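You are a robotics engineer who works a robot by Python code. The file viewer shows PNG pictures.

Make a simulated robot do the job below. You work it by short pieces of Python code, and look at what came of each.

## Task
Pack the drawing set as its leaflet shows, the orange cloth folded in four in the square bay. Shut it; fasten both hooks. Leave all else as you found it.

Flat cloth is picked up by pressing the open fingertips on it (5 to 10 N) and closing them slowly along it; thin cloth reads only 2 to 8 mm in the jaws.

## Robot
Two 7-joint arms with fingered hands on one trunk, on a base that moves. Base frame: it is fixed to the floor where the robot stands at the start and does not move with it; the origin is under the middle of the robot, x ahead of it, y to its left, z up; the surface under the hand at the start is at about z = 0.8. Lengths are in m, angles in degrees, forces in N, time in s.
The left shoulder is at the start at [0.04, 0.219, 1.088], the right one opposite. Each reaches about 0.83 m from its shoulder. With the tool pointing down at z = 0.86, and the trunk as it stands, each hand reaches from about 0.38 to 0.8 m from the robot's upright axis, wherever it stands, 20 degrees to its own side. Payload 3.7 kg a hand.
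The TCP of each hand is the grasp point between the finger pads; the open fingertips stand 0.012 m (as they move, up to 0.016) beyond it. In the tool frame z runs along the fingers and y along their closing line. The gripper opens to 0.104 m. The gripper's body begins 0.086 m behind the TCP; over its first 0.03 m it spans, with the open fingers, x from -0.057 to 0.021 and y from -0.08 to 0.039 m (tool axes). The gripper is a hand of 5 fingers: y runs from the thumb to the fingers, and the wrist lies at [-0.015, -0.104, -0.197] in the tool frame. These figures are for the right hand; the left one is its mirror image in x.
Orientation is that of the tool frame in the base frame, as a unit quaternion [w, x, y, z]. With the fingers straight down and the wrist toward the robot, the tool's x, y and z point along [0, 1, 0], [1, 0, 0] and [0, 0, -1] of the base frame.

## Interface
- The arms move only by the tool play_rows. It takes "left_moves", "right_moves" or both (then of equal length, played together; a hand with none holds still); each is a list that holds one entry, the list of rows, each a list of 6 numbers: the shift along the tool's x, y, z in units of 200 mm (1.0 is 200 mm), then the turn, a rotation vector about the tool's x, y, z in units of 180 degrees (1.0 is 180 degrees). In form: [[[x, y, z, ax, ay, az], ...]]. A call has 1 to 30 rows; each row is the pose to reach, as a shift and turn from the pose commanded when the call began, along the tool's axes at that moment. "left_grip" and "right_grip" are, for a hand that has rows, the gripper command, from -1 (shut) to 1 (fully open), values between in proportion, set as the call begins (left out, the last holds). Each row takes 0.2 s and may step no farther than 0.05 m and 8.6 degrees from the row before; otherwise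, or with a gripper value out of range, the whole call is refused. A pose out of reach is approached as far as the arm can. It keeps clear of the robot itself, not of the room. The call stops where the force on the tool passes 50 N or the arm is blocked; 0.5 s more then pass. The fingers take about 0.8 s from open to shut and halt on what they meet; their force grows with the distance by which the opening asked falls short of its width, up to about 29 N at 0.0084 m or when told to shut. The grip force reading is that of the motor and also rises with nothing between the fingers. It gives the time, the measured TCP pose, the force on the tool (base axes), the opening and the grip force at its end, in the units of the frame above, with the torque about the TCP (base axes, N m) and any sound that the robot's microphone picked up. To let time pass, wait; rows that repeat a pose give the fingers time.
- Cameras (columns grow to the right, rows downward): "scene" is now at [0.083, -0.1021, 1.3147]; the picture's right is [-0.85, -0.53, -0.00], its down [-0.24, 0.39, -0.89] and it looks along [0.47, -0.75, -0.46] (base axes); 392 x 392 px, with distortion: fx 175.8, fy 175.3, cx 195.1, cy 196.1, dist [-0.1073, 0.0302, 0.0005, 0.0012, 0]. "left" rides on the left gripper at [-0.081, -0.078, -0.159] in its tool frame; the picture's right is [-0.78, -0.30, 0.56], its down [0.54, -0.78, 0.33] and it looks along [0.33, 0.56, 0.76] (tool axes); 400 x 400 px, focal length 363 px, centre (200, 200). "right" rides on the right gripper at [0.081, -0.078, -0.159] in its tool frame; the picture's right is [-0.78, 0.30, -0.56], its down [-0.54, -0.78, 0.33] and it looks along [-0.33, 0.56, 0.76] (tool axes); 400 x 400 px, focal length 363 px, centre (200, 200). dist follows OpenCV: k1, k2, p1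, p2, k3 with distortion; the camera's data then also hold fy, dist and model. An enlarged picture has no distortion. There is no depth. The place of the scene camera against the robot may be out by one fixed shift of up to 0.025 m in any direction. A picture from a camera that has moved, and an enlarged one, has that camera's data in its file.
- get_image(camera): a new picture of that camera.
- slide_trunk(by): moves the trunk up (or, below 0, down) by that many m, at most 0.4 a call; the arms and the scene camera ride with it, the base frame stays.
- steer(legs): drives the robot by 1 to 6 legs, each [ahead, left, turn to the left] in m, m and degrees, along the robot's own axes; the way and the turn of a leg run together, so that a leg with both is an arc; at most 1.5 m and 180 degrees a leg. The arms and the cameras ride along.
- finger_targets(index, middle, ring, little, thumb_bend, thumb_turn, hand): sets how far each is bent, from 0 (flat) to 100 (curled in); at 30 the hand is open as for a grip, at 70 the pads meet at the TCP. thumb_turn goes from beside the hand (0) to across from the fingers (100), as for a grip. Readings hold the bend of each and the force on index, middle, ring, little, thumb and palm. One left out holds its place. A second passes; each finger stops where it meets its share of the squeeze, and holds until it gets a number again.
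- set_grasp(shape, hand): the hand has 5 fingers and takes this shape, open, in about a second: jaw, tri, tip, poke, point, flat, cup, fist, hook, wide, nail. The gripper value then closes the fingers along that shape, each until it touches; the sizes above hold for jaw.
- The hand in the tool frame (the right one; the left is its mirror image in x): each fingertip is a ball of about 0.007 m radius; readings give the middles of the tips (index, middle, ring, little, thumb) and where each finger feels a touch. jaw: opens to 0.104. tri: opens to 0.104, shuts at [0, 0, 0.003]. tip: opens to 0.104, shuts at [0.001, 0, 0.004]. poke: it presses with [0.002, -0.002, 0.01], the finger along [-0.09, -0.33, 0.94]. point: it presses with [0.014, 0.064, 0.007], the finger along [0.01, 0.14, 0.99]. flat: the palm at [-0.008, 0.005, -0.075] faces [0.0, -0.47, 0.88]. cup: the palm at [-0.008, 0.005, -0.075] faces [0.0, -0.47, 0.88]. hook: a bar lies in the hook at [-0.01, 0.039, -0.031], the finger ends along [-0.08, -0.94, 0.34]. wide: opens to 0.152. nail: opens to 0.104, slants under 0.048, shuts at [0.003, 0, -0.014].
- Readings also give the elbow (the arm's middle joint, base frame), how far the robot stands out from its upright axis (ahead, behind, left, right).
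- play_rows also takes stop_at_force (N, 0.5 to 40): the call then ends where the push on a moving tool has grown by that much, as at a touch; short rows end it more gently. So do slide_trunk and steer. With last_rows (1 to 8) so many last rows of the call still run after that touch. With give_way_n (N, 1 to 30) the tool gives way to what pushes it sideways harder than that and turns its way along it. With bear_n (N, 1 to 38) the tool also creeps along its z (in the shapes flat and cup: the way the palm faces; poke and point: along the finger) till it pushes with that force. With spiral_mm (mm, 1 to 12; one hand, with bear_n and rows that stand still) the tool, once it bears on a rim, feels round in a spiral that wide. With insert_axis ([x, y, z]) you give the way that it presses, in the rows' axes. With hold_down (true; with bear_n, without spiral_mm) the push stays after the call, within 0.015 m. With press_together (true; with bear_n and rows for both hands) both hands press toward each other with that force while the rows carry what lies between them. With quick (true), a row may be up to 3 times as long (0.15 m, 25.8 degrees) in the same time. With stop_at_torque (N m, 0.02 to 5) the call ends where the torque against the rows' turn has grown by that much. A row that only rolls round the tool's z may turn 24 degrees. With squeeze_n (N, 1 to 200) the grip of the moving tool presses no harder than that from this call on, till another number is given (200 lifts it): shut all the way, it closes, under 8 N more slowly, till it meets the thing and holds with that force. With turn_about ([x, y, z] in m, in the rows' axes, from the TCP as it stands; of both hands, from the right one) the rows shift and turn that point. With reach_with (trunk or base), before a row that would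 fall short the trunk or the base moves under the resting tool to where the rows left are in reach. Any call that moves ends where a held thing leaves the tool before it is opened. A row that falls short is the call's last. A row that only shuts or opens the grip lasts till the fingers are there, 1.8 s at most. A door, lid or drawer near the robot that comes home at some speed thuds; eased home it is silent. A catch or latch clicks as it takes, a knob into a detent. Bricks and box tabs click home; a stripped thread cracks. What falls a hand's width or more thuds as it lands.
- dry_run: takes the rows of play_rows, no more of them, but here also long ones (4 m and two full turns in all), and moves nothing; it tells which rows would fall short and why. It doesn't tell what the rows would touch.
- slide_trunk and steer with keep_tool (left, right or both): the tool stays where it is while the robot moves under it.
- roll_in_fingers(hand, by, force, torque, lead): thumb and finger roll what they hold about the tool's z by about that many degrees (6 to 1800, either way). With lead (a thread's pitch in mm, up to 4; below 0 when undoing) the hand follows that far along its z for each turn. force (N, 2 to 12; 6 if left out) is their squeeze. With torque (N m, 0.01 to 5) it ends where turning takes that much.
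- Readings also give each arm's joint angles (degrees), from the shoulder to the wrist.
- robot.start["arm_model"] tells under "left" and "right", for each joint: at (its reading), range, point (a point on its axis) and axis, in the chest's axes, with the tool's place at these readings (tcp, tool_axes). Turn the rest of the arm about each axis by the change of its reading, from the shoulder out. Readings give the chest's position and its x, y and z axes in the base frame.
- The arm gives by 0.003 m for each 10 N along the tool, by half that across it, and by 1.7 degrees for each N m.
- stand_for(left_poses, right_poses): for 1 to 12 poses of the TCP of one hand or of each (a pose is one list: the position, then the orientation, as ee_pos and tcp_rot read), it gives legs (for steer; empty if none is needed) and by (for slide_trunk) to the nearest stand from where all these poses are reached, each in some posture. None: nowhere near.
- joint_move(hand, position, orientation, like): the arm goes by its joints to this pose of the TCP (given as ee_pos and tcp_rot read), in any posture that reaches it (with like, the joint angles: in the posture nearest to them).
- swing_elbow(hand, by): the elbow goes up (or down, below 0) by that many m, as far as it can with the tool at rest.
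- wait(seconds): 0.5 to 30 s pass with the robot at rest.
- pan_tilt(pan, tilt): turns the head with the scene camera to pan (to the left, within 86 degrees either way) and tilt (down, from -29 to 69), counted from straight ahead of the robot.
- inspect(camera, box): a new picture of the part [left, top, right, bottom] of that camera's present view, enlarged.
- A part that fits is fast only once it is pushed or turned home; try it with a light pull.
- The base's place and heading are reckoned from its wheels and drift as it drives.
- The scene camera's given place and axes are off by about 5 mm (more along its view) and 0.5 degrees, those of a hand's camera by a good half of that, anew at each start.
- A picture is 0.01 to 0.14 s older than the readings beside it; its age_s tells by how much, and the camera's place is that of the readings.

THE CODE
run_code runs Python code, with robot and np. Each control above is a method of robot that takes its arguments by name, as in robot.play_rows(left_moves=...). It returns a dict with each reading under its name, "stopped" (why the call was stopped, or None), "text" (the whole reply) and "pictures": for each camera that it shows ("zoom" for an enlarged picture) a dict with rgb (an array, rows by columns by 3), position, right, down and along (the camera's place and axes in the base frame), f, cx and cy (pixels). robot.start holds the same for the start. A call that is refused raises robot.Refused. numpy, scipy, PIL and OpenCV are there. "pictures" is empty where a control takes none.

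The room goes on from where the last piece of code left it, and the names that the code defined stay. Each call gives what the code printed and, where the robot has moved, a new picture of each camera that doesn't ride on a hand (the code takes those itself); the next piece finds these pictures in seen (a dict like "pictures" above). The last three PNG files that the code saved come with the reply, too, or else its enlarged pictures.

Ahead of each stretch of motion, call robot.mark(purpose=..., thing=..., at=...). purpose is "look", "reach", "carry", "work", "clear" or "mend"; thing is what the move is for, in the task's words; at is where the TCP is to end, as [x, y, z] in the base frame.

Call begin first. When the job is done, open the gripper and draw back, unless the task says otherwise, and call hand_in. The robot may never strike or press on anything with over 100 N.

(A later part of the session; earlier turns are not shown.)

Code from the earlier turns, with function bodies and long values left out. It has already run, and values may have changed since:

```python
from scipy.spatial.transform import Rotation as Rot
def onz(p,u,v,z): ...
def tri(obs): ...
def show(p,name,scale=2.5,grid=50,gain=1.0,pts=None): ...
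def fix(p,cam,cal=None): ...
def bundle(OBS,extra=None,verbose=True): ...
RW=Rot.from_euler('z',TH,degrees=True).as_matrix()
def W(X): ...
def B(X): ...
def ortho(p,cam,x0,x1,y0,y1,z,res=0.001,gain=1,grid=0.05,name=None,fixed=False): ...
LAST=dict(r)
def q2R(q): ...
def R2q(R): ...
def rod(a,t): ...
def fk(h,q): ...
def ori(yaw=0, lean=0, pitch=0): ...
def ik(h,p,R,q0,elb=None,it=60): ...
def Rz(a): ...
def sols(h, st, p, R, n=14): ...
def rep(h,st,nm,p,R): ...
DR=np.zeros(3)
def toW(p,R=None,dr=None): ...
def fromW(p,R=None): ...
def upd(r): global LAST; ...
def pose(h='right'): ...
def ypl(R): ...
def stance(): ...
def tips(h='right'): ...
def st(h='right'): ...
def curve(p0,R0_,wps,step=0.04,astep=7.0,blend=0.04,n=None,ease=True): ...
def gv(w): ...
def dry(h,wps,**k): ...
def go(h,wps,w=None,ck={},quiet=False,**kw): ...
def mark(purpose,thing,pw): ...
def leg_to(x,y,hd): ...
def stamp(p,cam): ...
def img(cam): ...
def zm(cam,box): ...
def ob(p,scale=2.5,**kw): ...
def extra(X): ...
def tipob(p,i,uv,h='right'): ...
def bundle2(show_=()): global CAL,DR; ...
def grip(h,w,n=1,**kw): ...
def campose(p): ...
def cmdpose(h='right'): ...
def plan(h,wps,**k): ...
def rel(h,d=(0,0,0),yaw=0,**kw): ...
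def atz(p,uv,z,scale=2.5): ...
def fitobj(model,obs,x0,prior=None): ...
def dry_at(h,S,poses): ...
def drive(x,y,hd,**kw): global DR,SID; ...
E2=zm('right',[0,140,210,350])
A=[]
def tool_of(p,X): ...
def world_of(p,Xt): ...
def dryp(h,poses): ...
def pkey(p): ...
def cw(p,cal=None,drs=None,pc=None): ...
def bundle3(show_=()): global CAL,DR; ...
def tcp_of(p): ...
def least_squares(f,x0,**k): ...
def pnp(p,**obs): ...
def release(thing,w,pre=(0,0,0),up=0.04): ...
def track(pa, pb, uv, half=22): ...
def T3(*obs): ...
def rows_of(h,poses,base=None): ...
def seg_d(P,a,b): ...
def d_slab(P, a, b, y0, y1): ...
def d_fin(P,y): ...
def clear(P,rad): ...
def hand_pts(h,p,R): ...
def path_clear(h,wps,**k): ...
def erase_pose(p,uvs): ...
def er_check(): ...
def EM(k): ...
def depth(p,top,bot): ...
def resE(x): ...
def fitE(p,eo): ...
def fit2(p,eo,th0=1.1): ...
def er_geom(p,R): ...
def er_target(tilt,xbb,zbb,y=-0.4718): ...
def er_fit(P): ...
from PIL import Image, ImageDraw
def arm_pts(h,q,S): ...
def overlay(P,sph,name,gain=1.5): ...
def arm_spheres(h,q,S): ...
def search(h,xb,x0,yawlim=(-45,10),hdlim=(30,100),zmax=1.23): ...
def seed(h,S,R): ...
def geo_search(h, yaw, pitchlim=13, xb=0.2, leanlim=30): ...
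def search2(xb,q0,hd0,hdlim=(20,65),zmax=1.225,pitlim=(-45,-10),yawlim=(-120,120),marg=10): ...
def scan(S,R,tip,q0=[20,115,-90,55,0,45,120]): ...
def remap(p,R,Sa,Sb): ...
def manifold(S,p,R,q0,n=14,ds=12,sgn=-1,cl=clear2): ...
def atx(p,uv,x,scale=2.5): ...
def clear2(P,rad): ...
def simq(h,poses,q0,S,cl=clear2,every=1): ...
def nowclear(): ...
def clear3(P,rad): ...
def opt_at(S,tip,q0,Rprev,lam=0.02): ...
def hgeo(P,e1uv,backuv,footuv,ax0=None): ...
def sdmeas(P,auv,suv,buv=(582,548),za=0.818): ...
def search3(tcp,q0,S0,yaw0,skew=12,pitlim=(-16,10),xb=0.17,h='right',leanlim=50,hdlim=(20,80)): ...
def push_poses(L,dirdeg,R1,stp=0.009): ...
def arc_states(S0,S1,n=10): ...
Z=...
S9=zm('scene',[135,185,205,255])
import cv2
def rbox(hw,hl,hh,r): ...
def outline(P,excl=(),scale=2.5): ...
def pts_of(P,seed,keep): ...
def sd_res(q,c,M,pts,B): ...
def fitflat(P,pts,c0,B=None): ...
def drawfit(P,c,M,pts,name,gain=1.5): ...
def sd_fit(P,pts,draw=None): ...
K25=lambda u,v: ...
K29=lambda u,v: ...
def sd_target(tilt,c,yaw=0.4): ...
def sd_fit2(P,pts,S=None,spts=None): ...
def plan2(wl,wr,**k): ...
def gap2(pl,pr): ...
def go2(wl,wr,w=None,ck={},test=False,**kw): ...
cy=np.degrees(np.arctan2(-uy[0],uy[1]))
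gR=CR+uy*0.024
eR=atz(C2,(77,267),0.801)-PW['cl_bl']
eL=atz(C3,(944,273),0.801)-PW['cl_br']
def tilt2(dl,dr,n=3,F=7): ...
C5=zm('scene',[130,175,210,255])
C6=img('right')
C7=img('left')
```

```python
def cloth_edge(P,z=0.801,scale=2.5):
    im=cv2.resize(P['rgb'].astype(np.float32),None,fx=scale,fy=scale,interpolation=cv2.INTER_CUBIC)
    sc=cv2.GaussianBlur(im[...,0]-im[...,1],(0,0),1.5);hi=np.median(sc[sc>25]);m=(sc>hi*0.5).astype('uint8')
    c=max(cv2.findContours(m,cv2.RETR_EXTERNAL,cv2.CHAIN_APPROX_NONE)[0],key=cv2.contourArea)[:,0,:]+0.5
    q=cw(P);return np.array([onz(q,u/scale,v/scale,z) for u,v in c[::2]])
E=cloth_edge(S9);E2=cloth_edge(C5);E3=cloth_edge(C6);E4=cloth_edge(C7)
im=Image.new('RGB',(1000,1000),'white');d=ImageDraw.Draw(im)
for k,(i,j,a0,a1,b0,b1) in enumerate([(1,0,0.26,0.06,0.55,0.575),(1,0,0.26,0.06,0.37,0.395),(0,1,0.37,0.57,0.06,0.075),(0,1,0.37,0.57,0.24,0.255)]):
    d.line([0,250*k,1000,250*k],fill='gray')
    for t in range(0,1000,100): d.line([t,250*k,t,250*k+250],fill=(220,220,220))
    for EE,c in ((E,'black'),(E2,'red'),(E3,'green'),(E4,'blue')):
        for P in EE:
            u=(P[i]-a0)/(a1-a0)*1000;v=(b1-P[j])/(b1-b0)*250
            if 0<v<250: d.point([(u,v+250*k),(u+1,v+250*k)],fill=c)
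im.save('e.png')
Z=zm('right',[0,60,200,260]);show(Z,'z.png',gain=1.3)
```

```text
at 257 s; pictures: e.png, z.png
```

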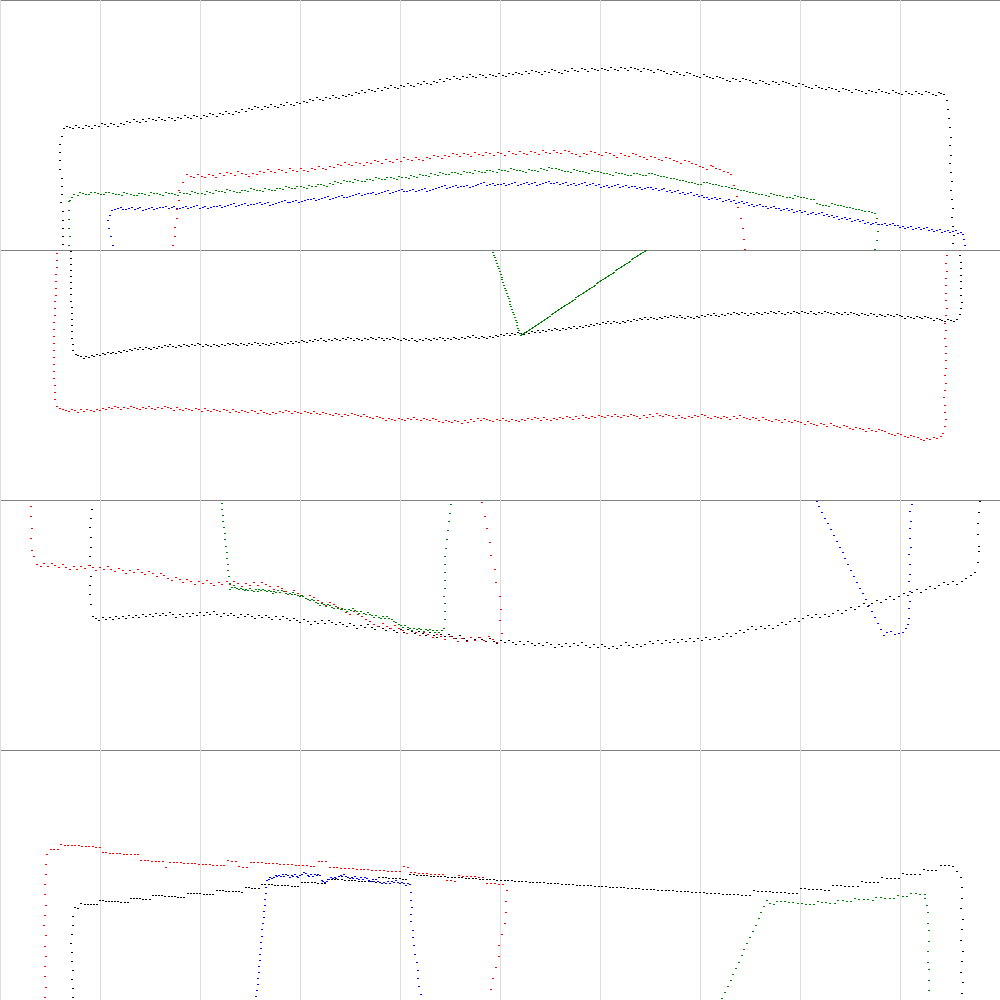

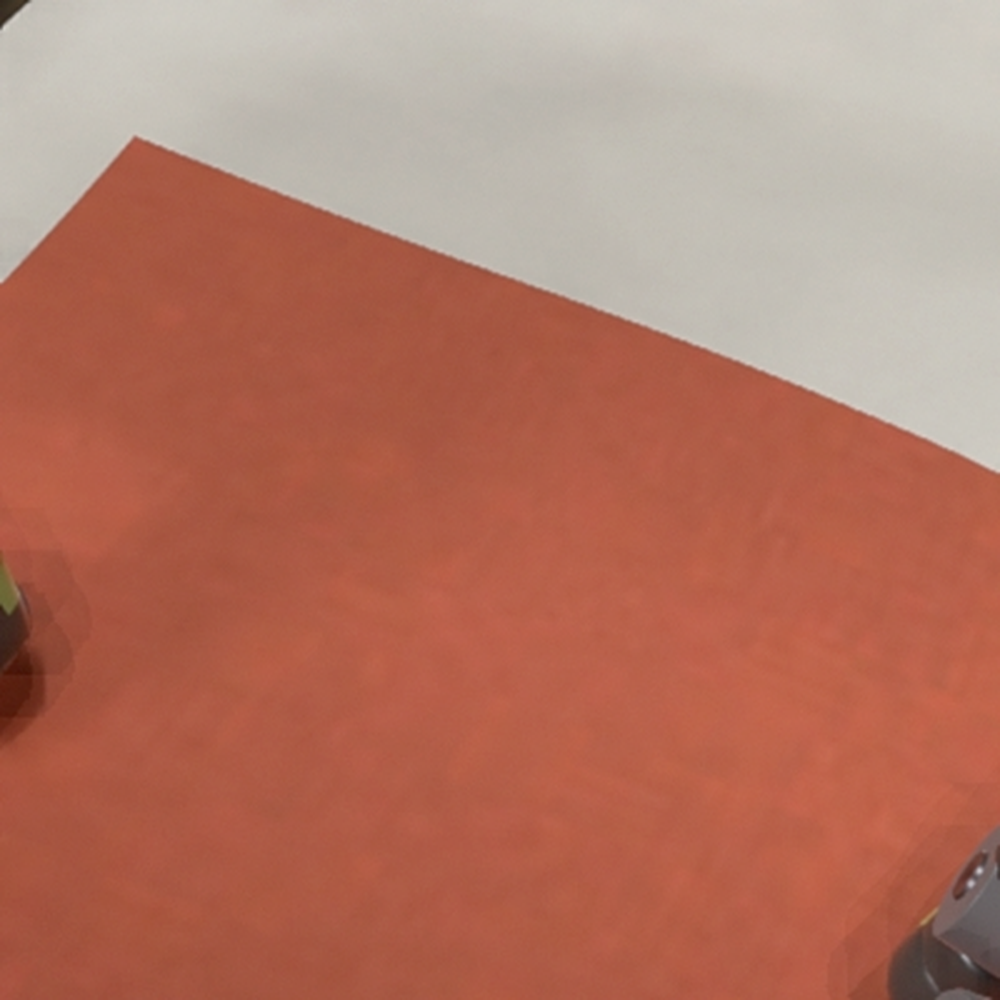

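```python
cfl=atz(C5,(222,825),0.801);cfr=atz(C5,(787,728),0.801);cbl=atz(C6,(71,216),0.801)-eR;cbr=atz(C7,(987,233),0.801)-eL;print(cfl,cfr,cbl,cbr)
CR=(cbr+cfr)/2;CLf=(cbl+cfl)/2;uy=(CLf-CR)/np.linalg.norm(CLf-CR);cy=np.degrees(np.arctan2(-uy[0],uy[1]))
gR=CR+uy*0.025;gL=CLf-uy*0.025;gR[2]=gL[2]=0.8135;print(gR,gL,cy)
RR_=ori(cy,-21,0);RL_=ori(cy,21,0)
mark('mend','orange cloth',gR)
bl,br=cmdpose('left'),cmdpose('right')
r=upd(robot.play_rows(left_moves=[rows_of('left',[(bl[0]+[0,0,0.009],bl[1])],bl)],right_moves=[rows_of('right',[(br[0]+[0,0,0.009],br[1])],br)]))
go2([(gL+[0,0,0.009],RL_),(gL+[0,0,0.004],RL_)],[(gR+[0,0,0.009],RR_),(gR+[0,0,0.004],RR_)],w=0.104,ck=dict(n=5,step=0.01,blend=0.002),squeeze_n=12)
r=upd(robot.play_rows(left_moves=[[[0]*6]*4],right_moves=[[[0]*6]*4],bear_n=9))
def ff2():
    for h in ('left','right'): print(h,pose(h)[0],ypl(pose(h)[1]).round(1),'w',LAST[h+'_grip_width'],np.array(LAST[h+'_finger forces'])[[0,4]],[t for t in (LAST.get(h+'_touch') or []) if t],(Rz(DR[2])@RW.T@np.array(LAST[h+'_wrist_force'])).round(1))
ff2();print(tips('left')[[0,4]],tips('right')[[0,4]])
```

```text
[0.3783 0.2498 0.801 ] [0.376  0.0709 0.801 ] [0.5542 0.2469 0.801 ] [0.5491 0.0686 0.801 ]
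[0.4631 0.0948 0.8135] [0.4658 0.2234 0.8135] -1.204660527569779
5 rows, hands gap 0.039 | every row is in reach
left 
t 265.0 stop None | left p [0.4668 0.2257 0.8208] ypl [-1.8 20.6 -0.4] F [ 0.2 -0.   0. ] w 0.0934 gf 0.0 ff [0.1, 0.0, 0.0, 0.1, 0.0, 0.1]
   q [64.9, 26.0, -91.0, 85.3, 42.6, -40.9, 71.3] elbow [0.172 0.525 1.078] stance [-0.066  0.136 10.195  1.203]
   extra {"left joints allow a turn about the tool's z of": [20.0, -110.0], "right joints allow a turn about the tool's z of": [90.0, -50.0]}
t 265.0 stop None | right p [0.4636 0.0961 0.8142] ypl [ -1.3 -21.3  -0.1] F [ 0.8 -0.8 -0.3] w 0.0937 gf 0.1 ff [0.1, 0.0, 0.0, 0.1, 0.0, 0.1]
   q [22.5, 30.6, -37.3, 103.0, 19.6, -63.3, 60.6] elbow [ 0.156 -0.199  0.948] stance [-0.066  0.136 10.195  1.203]
   extra {"left joints allow a turn about the tool's z of": [20.0, -110.0], "right joints allow a turn about the tool's z of": [90.0, -50.0]}
left [0.4653 0.2187 0.8087] [-1.7 20.7 -0.1] w 0.0934 [0.1 0. ] [] [0.3 0.3 2.7]
right [0.4643 0.1    0.8082] [ -1.1 -21.7   0.2] w 0.0955 [0.3 1.3] [[-0.005, -0.0645, 0.0066]] [-0.  -1.1  7. ]
[[0.5231 0.215  0.8069]
 [0.4057 0.2199 0.8072]] [[0.5217 0.1011 0.8055]
 [0.4042 0.1015 0.8073]]
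at 267 s; pictures: scene
```

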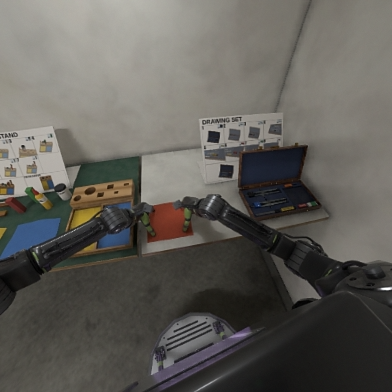

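```python
r=upd(robot.play_rows(left_moves=[[[0]*6]*3],right_moves=[[[0]*6]*3],bear_n=9));ff2()
print(np.array(LAST['left_fingertips'])[[0,4]],np.array(LAST['right_fingertips'])[[0,4]],LAST['left_bend'],LAST['right_bend'])
C8=zm('scene',[130,175,210,255]);show(C8,'c8.png',gain=1.2)
```

```text
left [0.4663 0.2191 0.8077] [-1.7 20.7 -0.1] w 0.0903 [0.1 0.1] [] [-0.7  2.1  8.3]
right [0.4642 0.1014 0.8096] [ -1.2 -21.7  -0.2] w 0.0898 [0.2 7.2] [[-0.0024, 0.0591, 0.0075], [-0.005, -0.0641, 0.0073]] [-0.4 -0.3  9.5]
[[-0.0005  0.0594  0.0018]
 [-0.0006 -0.0613  0.0013]] [[-0.0004  0.0595  0.0021]
 [-0.0005 -0.0577  0.0011]] [30.0, 93.0, 95.0, 97.0, 35.0, 97.0] [30.0, 93.0, 95.0, 96.0, 38.0, 97.0]
at 270 s; pictures: scene, c8.png
```

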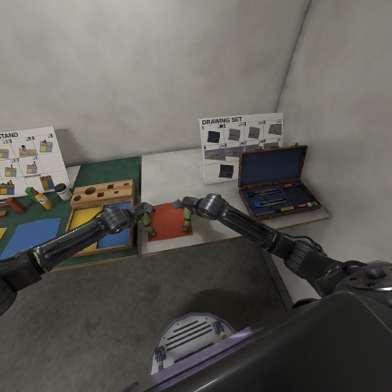

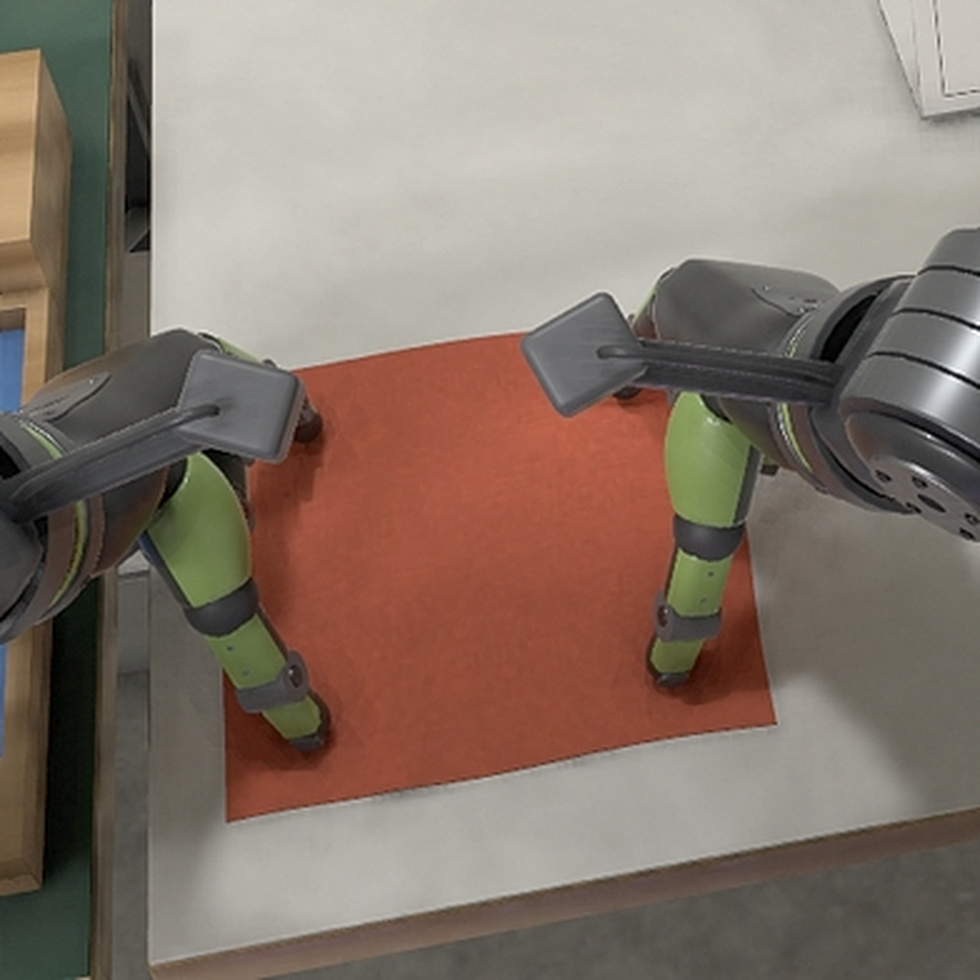

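```python
cfl=atz(C8,(226,822),0.801);cfr=atz(C8,(777,724),0.801);print(cfl,cfr,LAST['left_wrist_torque'],LAST['right_wrist_torque'])
CFm=(cfl+cfr)/2;CBm=(cbl+cbr)/2;ux=(CBm-CFm)/np.linalg.norm(CBm-CFm);cy=np.degrees(np.arctan2(ux[1],ux[0]));print(CFm,CBm,cy)
gL=CFm+ux*0.024;gR=CBm-ux*0.024;gL[2]=gR[2]=0.812
RR_=ori(90+cy,0,0);RL_=ori(-90+cy,0,0)
bl,br=cmdpose('left'),cmdpose('right')
wl=[(bl[0]+[0,0.005,0.03],None),(np.array([0.43,0.225,0.85]),ori(-50,8,0)),(gL+[0,0.012,0.03],RL_),(gL+[0,0,0.012],RL_)]
wr=[(br[0]+[0,-0.005,0.03],None),(np.array([0.51,0.095,0.85]),ori(50,-8,0)),(gR+[0,-0.012,0.03],RR_),(gR+[0,0,0.012],RR_)]
go2(wl,wr,ck=dict(step=0.035,astep=7.5,blend=0.015),test=True);path_clear('right',wr)
for h,p,R in (('left',gL,RL_),('right',gR,RR_)): print(h,[(z[0],z[3],z[2].tolist()) for z in sols(h,stance(),p,R)][::2])
```

```text
[0.3794 0.2488 0.801 ] [0.3784 0.0741 0.801 ] [0.06, 0.0, -0.02] [0.14, 0.44, 0.01]
[0.3789 0.1614 0.801 ] [0.5516 0.1577 0.801 ] -1.2319768455903959
16 rows, hands gap 0.035 | every row is in reach
left 
{'back': 0.37, 'right': 0.465, 'sheet': 0.142, 'fin': 0.201, 'lid': 0.161}
left [(0, 10, [0.136, 0.321, 0.963]), (30, 24, [0.157, 0.392, 0.982]), (60, 33, [0.187, 0.442, 1.032]), (90, 34, [0.218, 0.457, 1.102]), (120, 16, [0.241, 0.432, 1.171])]
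right [(0, 21, [0.255, -0.013, 1.01]), (30, 31, [0.27, -0.06, 1.023]), (60, 39, [0.29, -0.092, 1.056]), (90, 42, [0.309, -0.102, 1.103]), (120, 11, [0.323, -0.085, 1.149])]
at 280 s; pictures: scene
```

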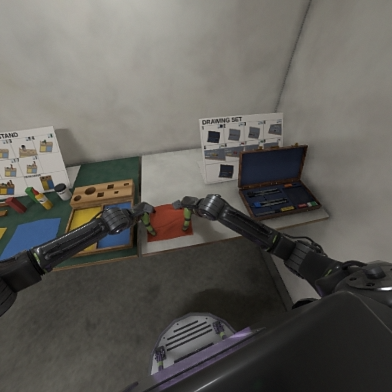

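```python
mark('mend','orange cloth',gR)
b1,b2=cmdpose('left'),cmdpose('right')
r=upd(robot.play_rows(left_moves=[rows_of('left',[(b1[0]+[0,0.002,0.012],b1[1])],b1)],right_moves=[rows_of('right',[(b2[0]+[0,-0.002,0.012],b2[1])],b2)]))
go2(wl,wr,w=0.055,ck=dict(step=0.035,astep=7.5,blend=0.015))
print(tips('left')[[0,4]],tips('right')[[0,4]])
C9=zm('scene',[125,170,215,260]);show(C9,'c9.png',gain=1.2)
C10=img('right');show(C10,'c10.png',gain=1.2);C11=img('left');show(C11,'c11.png',gain=1.4)
```

```text
15 rows, hands gap 0.037 | every row is in reach
left 
t 290.6 stop None | left p [0.401  0.1619 0.8202] ypl [-91.9   0.4  -0.2] F [ 0.8 -0.7 -0.8] w 0.0547 gf 0.1 ff [0.1, 0.1, 0.1, 0.1, 0.1, 0.0]
   q [70.1, 13.3, -92.9, 69.2, 105.8, -52.8, -57.8] elbow [0.212 0.462 1.095] stance [-0.066  0.136 10.195  1.202]
   extra {"left joints allow a turn about the tool's z of": [50.0, -30.0], "right joints allow a turn about the tool's z of": [100.0, -20.0]}
t 290.6 stop None | right p [0.5237 0.1587 0.8213] ypl [89.  -0.7 -0. ] F [-0.4 -0.6  0.2] w 0.0549 gf 0.0 ff [0.1, 0.1, 0.1, 0.1, 0.0, 0.0]
   q [56.7, 15.5, -50.9, 49.7, 80.3, -69.2, -62.0] elbow [ 0.283 -0.094  1.042] stance [-0.066  0.136 10.195  1.202]
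   extra {"left joints allow a turn about the tool's z of": [50.0, -30.0], "right joints allow a turn about the tool's z of": [100.0, -20.0]}
[[0.4008 0.1273 0.816 ]
 [0.4025 0.1982 0.8171]] [[0.5242 0.193  0.8174]
 [0.5233 0.123  0.8182]]
at 291 s; pictures: scene, c9.png, c10.png, c11.png
```

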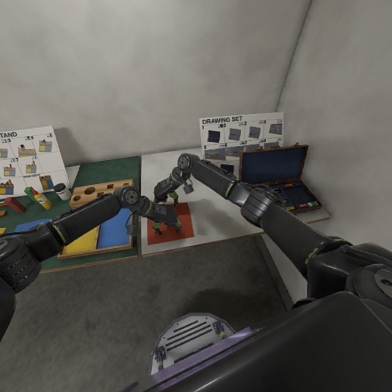

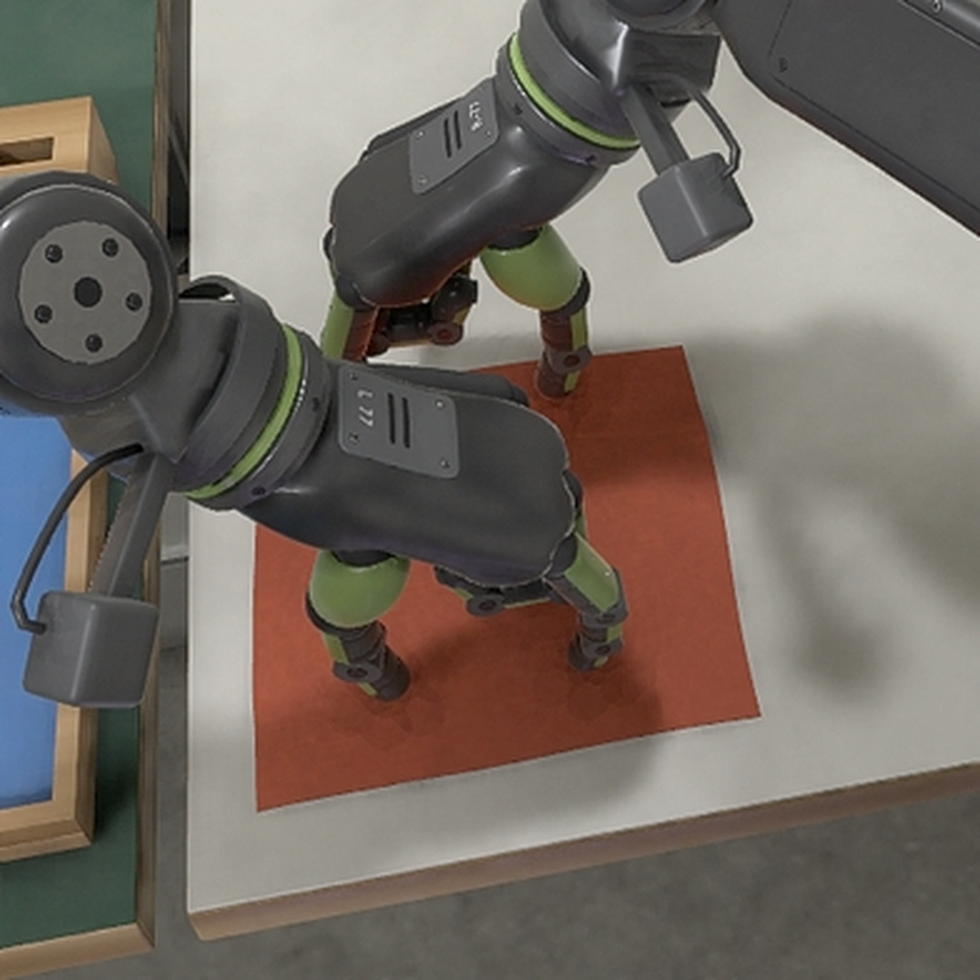

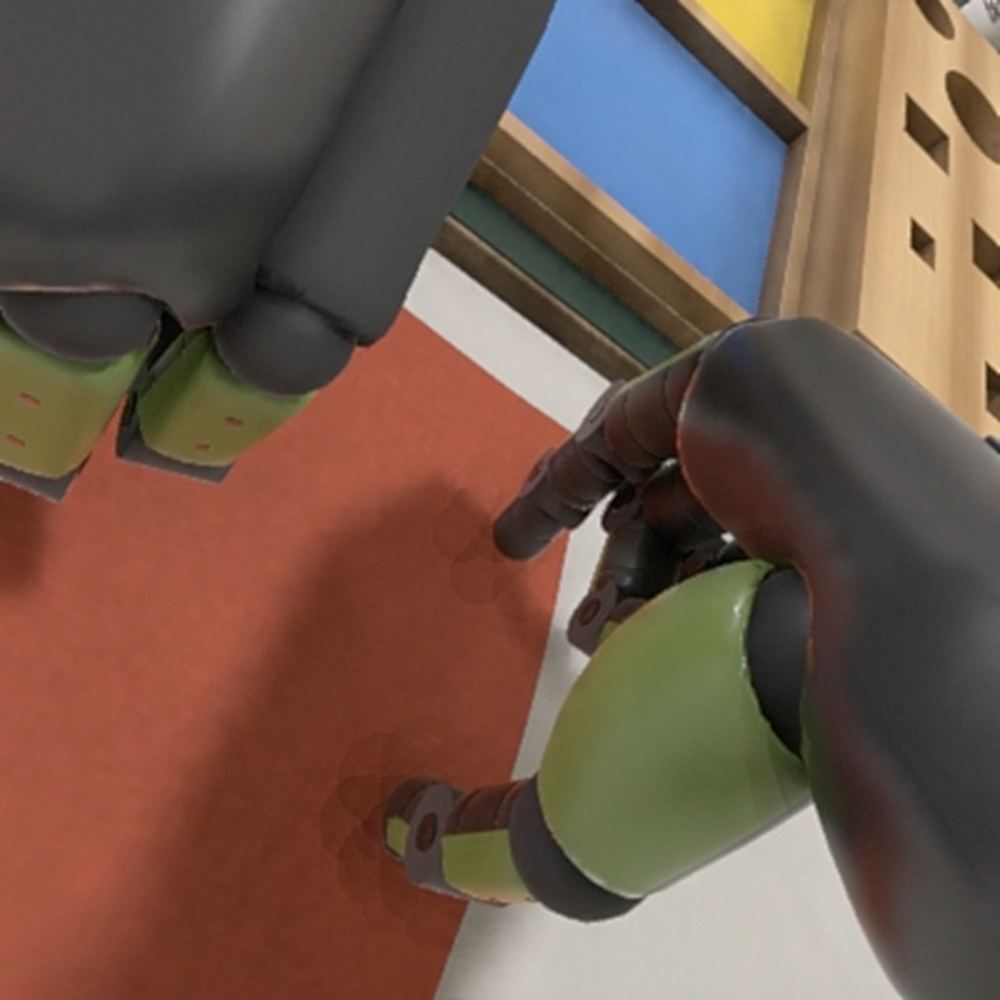

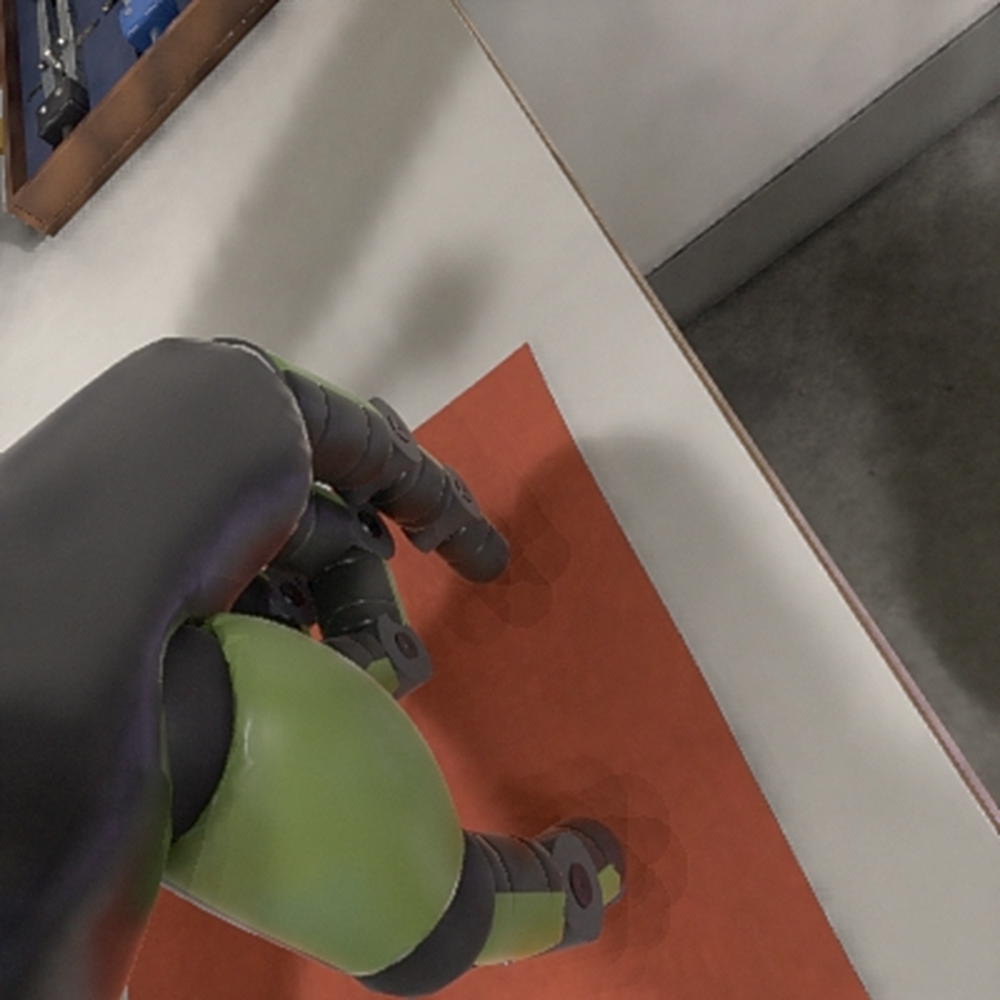

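```python
print(pose('left'), pose('right'))
print(LAST.keys())
```

```text
(array([0.401 , 0.1619, 0.8202]), array([[ 0.9994, -0.0331, -0.0066],
       [-0.033 , -0.9994,  0.003 ],
       [-0.0066, -0.0028, -1.    ]])) (array([0.5237, 0.1587, 0.8213]), array([[-0.9998,  0.0166, -0.0122],
       [ 0.0166,  0.9999, -0.    ],
       [ 0.0122, -0.0002, -0.9999]]))
dict_keys(['stopped', 'text', 't', 'left_ee_pos', 'left_tcp_rot', 'left_wrist_force', 'left_wrist_torque', 'left_grip_width', 'left_grasp_force', 'left_shape', 'left_bend', 'left_finger forces', 'left_fingertips', 'left_joint angles', 'left_elbow', 'right_ee_pos', 'right_tcp_rot', 'right_wrist_force', 'right_wrist_torque', 'right_grip_width', 'right_grasp_force', 'right_shape', 'right_bend', 'right_finger forces', 'right_fingertips', 'right_joint angles', 'right_elbow', "left joints allow a turn about the tool's z of", "right joints allow a turn about the tool's z of", 'trunk travel left (down, up)', 'robot x, y, heading', 'stands out', 'chest position', 'chest axes', 'head pan, tilt', 'pictures'])
at 291 s; pictures: none, as the robot has not moved
```

```python
show(zm('scene',[115,160,225,270]),'a.png'); show(img('right'),'b.png'); show(img('left'),'c.png')
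print(tips('left').round(3)); print(tips('right').round(3)); print(LAST['left_bend'],LAST['right_bend'])
```

```text
[[0.401 0.127 0.816]
 [0.41  0.165 0.867]
 [0.427 0.167 0.875]
 [0.438 0.169 0.883]
 [0.402 0.198 0.817]]
[[0.524 0.193 0.817]
 [0.534 0.155 0.868]
 [0.549 0.152 0.876]
 [0.561 0.15  0.884]
 [0.523 0.123 0.818]]
[48.0, 93.0, 95.0, 96.0, 49.0, 100.0] [48.0, 93.0, 95.0, 96.0, 49.0, 100.0]
at 291 s; pictures: a.png, b.png, c.png
```

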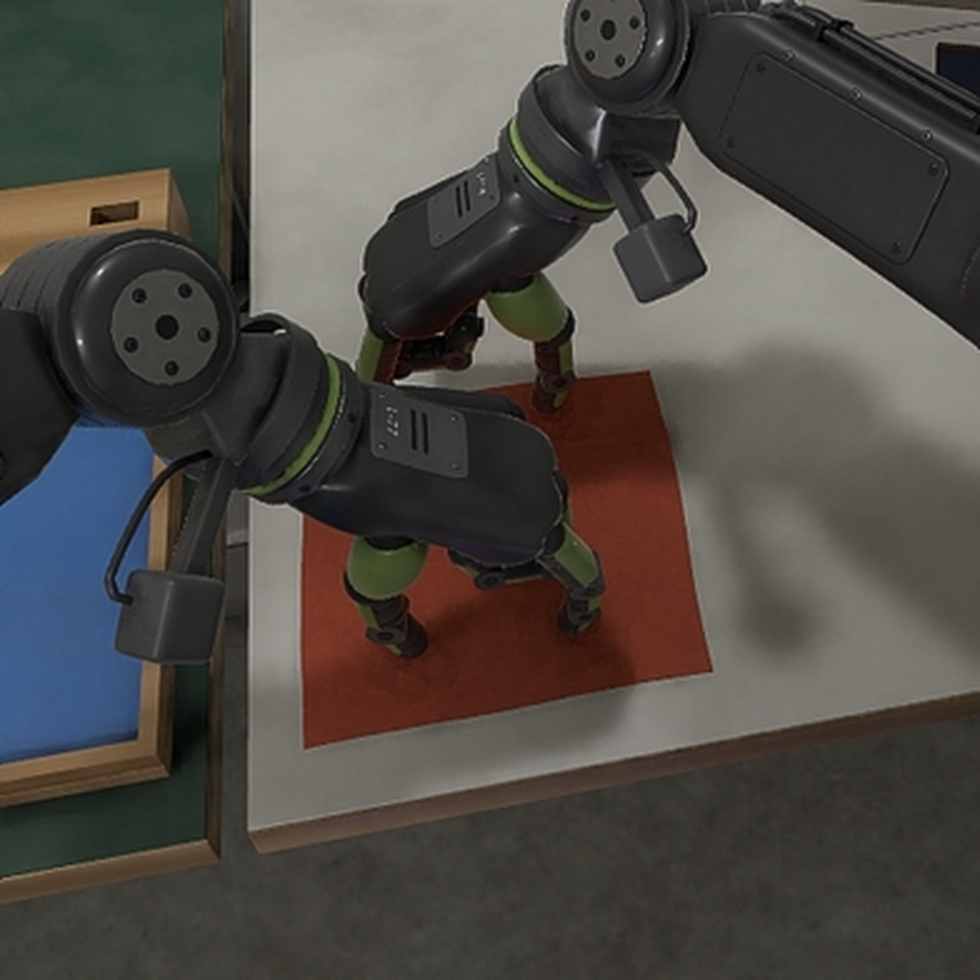

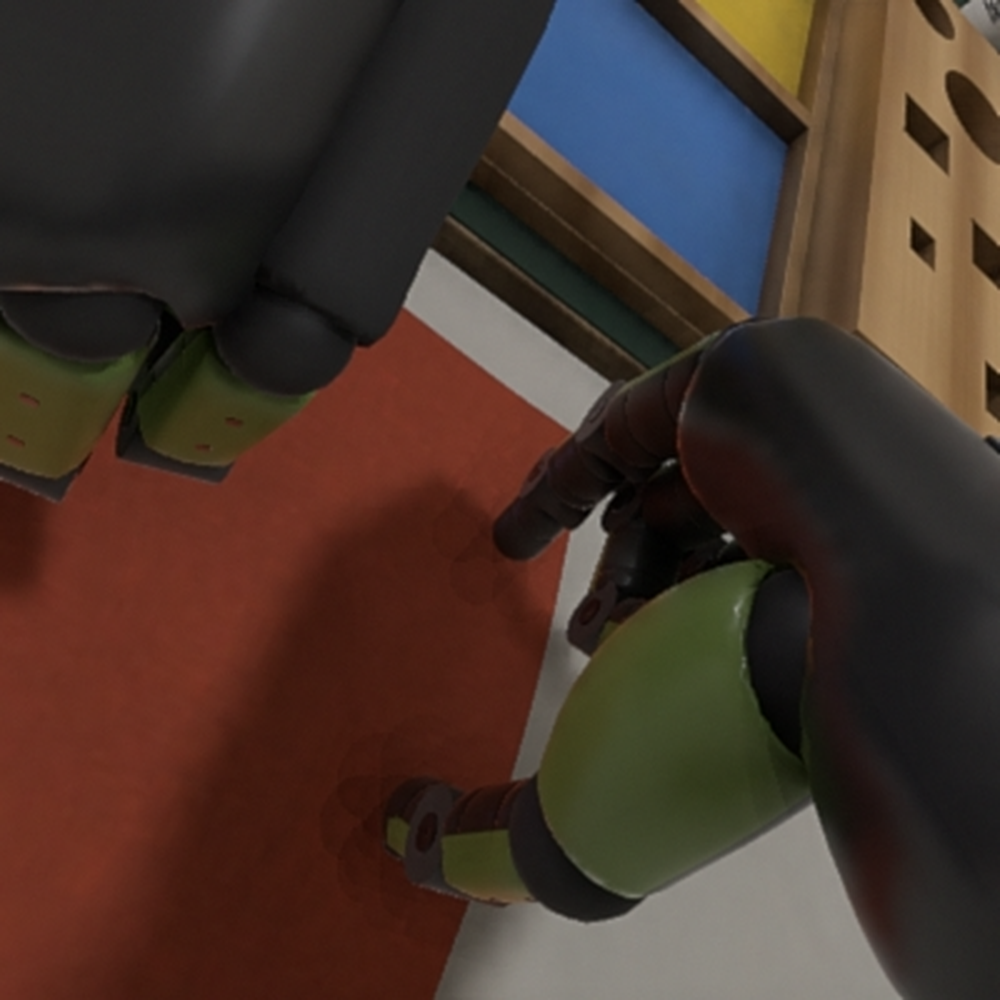

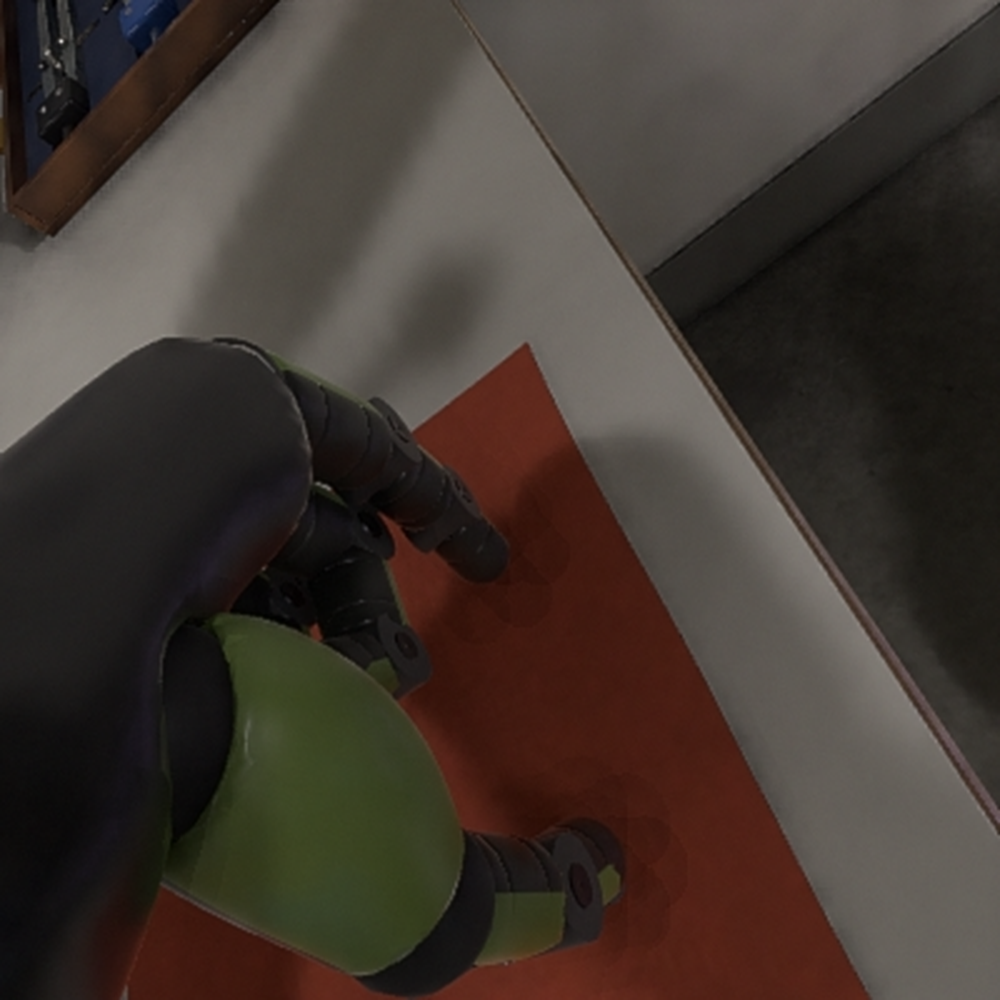

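```python
mark('reach','orange cloth',gR)
Z=[[0,0,0,0,0,0]]*6
r=upd(robot.play_rows(left_moves=[Z],right_moves=[Z],bear_n=6.5,hold_down=True)); print(r['text'][:600]); ff2()
for h in ('left','right'):
    print(h,'torque',(Rz(DR[2])@RW.T@np.array(LAST[h+'_wrist_torque'])).round(3),tips(h)[[0,4]].round(4),LAST[h+'_bend'])
show(img('right'),'b.png'); show(img('left'),'c.png')
```

```text
t: 292.3
left_ee_pos: [0.4301, 0.0106, 0.8115]
left_tcp_rot: [0.001, 0.982, -0.189, -0.004]
left_wrist_force: [-0.7, 0.2, 7.1]
left_mean force: [-0.09, 0.29, 2.62]
left_still pressing with: 6.5
left_wrist_torque: [-0.09, 0.05, -0.07]
left_grip_width: 0.0543
left_grasp_force: 0.1
left_shape: tip
left_bend: [49.0, 93.0, 95.0, 96.0, 49.0, 100.0]
left_finger forces: [0.4, 0.0, 0.1, 0.0, 0.4, 0.0]
left_fingertips: [[0.0001, 0.0333, 0.004], [0.0086, -0.0034, -0.0472], [0.025, -0.0065, -0.055], [0.0368, -0.008, -0.0626], [0.0003, -0.0363, 0.0032]]
left_touch: [[-0.0028, 0.0376, 0.0119], -, -, -, [-0.
left [0.4017 0.1613 0.8115] [-91.9   0.4   0.2] w 0.0543 [0.4 0.4] [[-0.0028, 0.0376, 0.0119], [-0.0034, -0.0394, 0.0114]] [-0.7 -0.1  7.1]
right [0.5245 0.1578 0.811 ] [88.9 -0.6  0.2] w 0.0548 [3.2 0.1] [[0.003, 0.0374, 0.0115]] [-1.9  0.8  7.6]
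left torque [-0.102  0.016 -0.07 ] [[0.4007 0.128  0.8076]
 [0.4032 0.1976 0.8082]] [49.0, 93.0, 95.0, 96.0, 49.0, 100.0]
right torque [-0.026  0.012  0.01 ] [[0.5252 0.1921 0.8072]
 [0.524  0.1221 0.8078]] [49.0, 93.0, 95.0, 96.0, 49.0, 100.0]
at 292 s; pictures: scene, b.png, c.png
```

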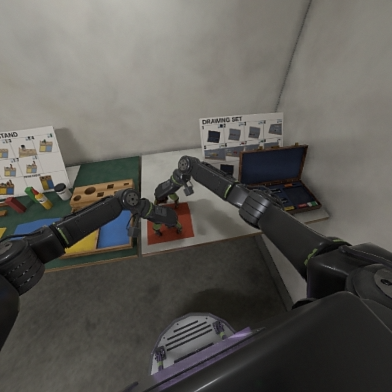

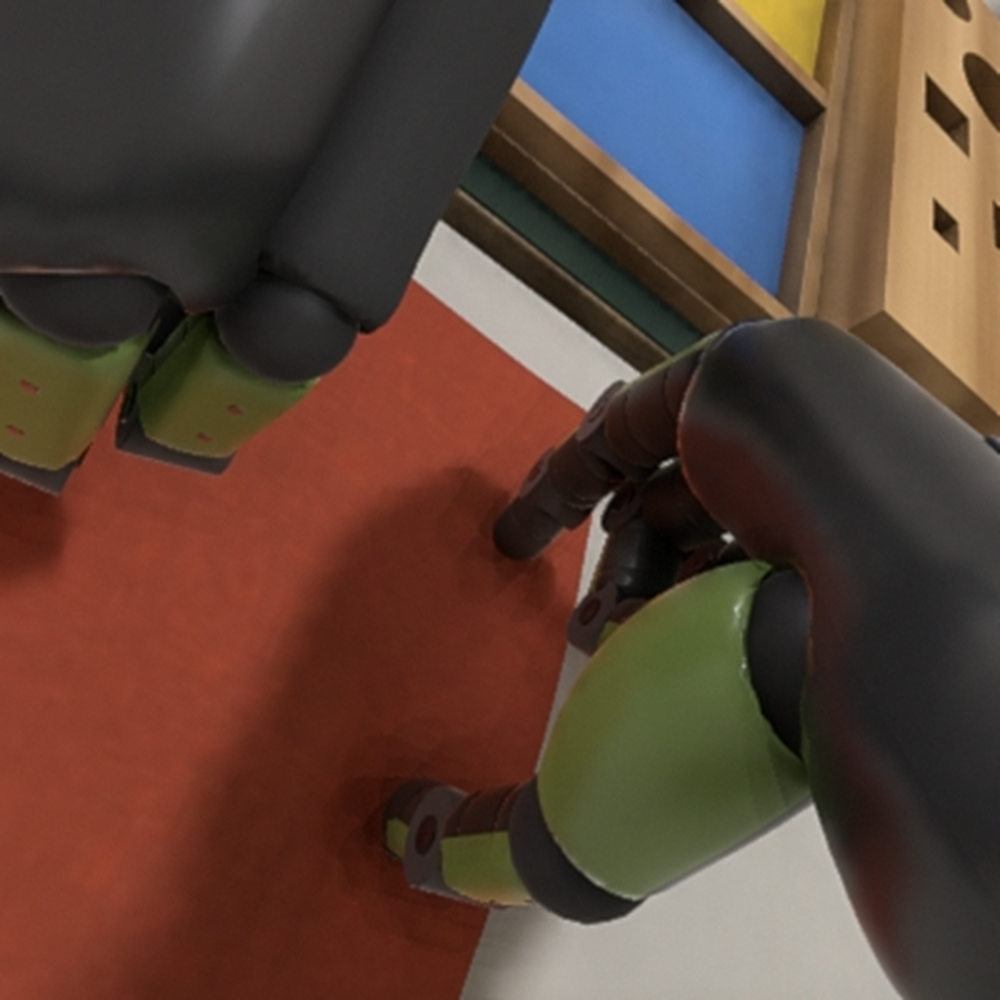

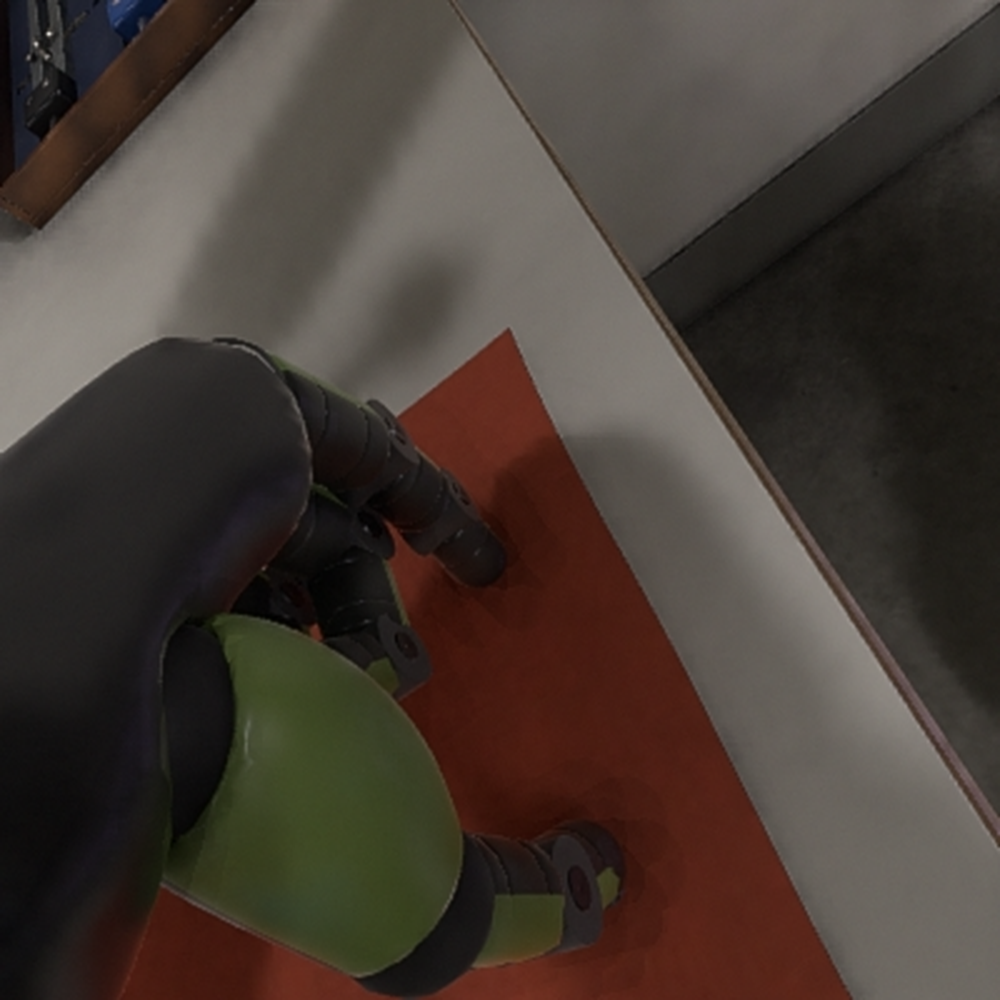

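```python
mark('work','orange cloth',pose('right')[0])
Z=[[0,0,0,0,0,0]]*8
r=upd(robot.play_rows(left_moves=[Z],right_moves=[Z],left_grip=-1,right_grip=-1,squeeze_n=7.5,bear_n=7)); ff2()
for h in ('left','right'):
    print(h,'torque',(Rz(DR[2])@RW.T@np.array(LAST[h+'_wrist_torque'])).round(3),tips(h)[[0,4]].round(4),LAST[h+'_bend'],LAST[h+'_grasp_force'])
show(zm('scene',[115,160,225,270]),'a.png');show(img('right'),'b.png'); show(img('left'),'c.png')
```

```text
left [0.4007 0.1606 0.813 ] [-91.9   0.3   0.5] w 0.0099 [1.4 0. ] [[-0.0026, 0.0179, 0.013]] [ 0.  -1.6  6.9]
right [0.5243 0.1609 0.8137] [89.  -0.6  0.6] w 0.0284 [7. 0.] [[0.0019, 0.0209, 0.0131]] [-0.   3.3  6.9]
left torque [-0.152  0.009  0.01 ] [[0.4006 0.1453 0.8085]
 [0.4013 0.1755 0.8094]] [62.0, 93.0, 95.0, 96.0, 66.0, 100.0] 0.0
right torque [ 0.171 -0.002  0.01 ] [[0.5251 0.1797 0.8092]
 [0.524  0.1295 0.8111]] [60.0, 93.0, 95.0, 96.0, 55.0, 100.0] 0.0
at 296 s; pictures: scene, a.png, b.png, c.png
```

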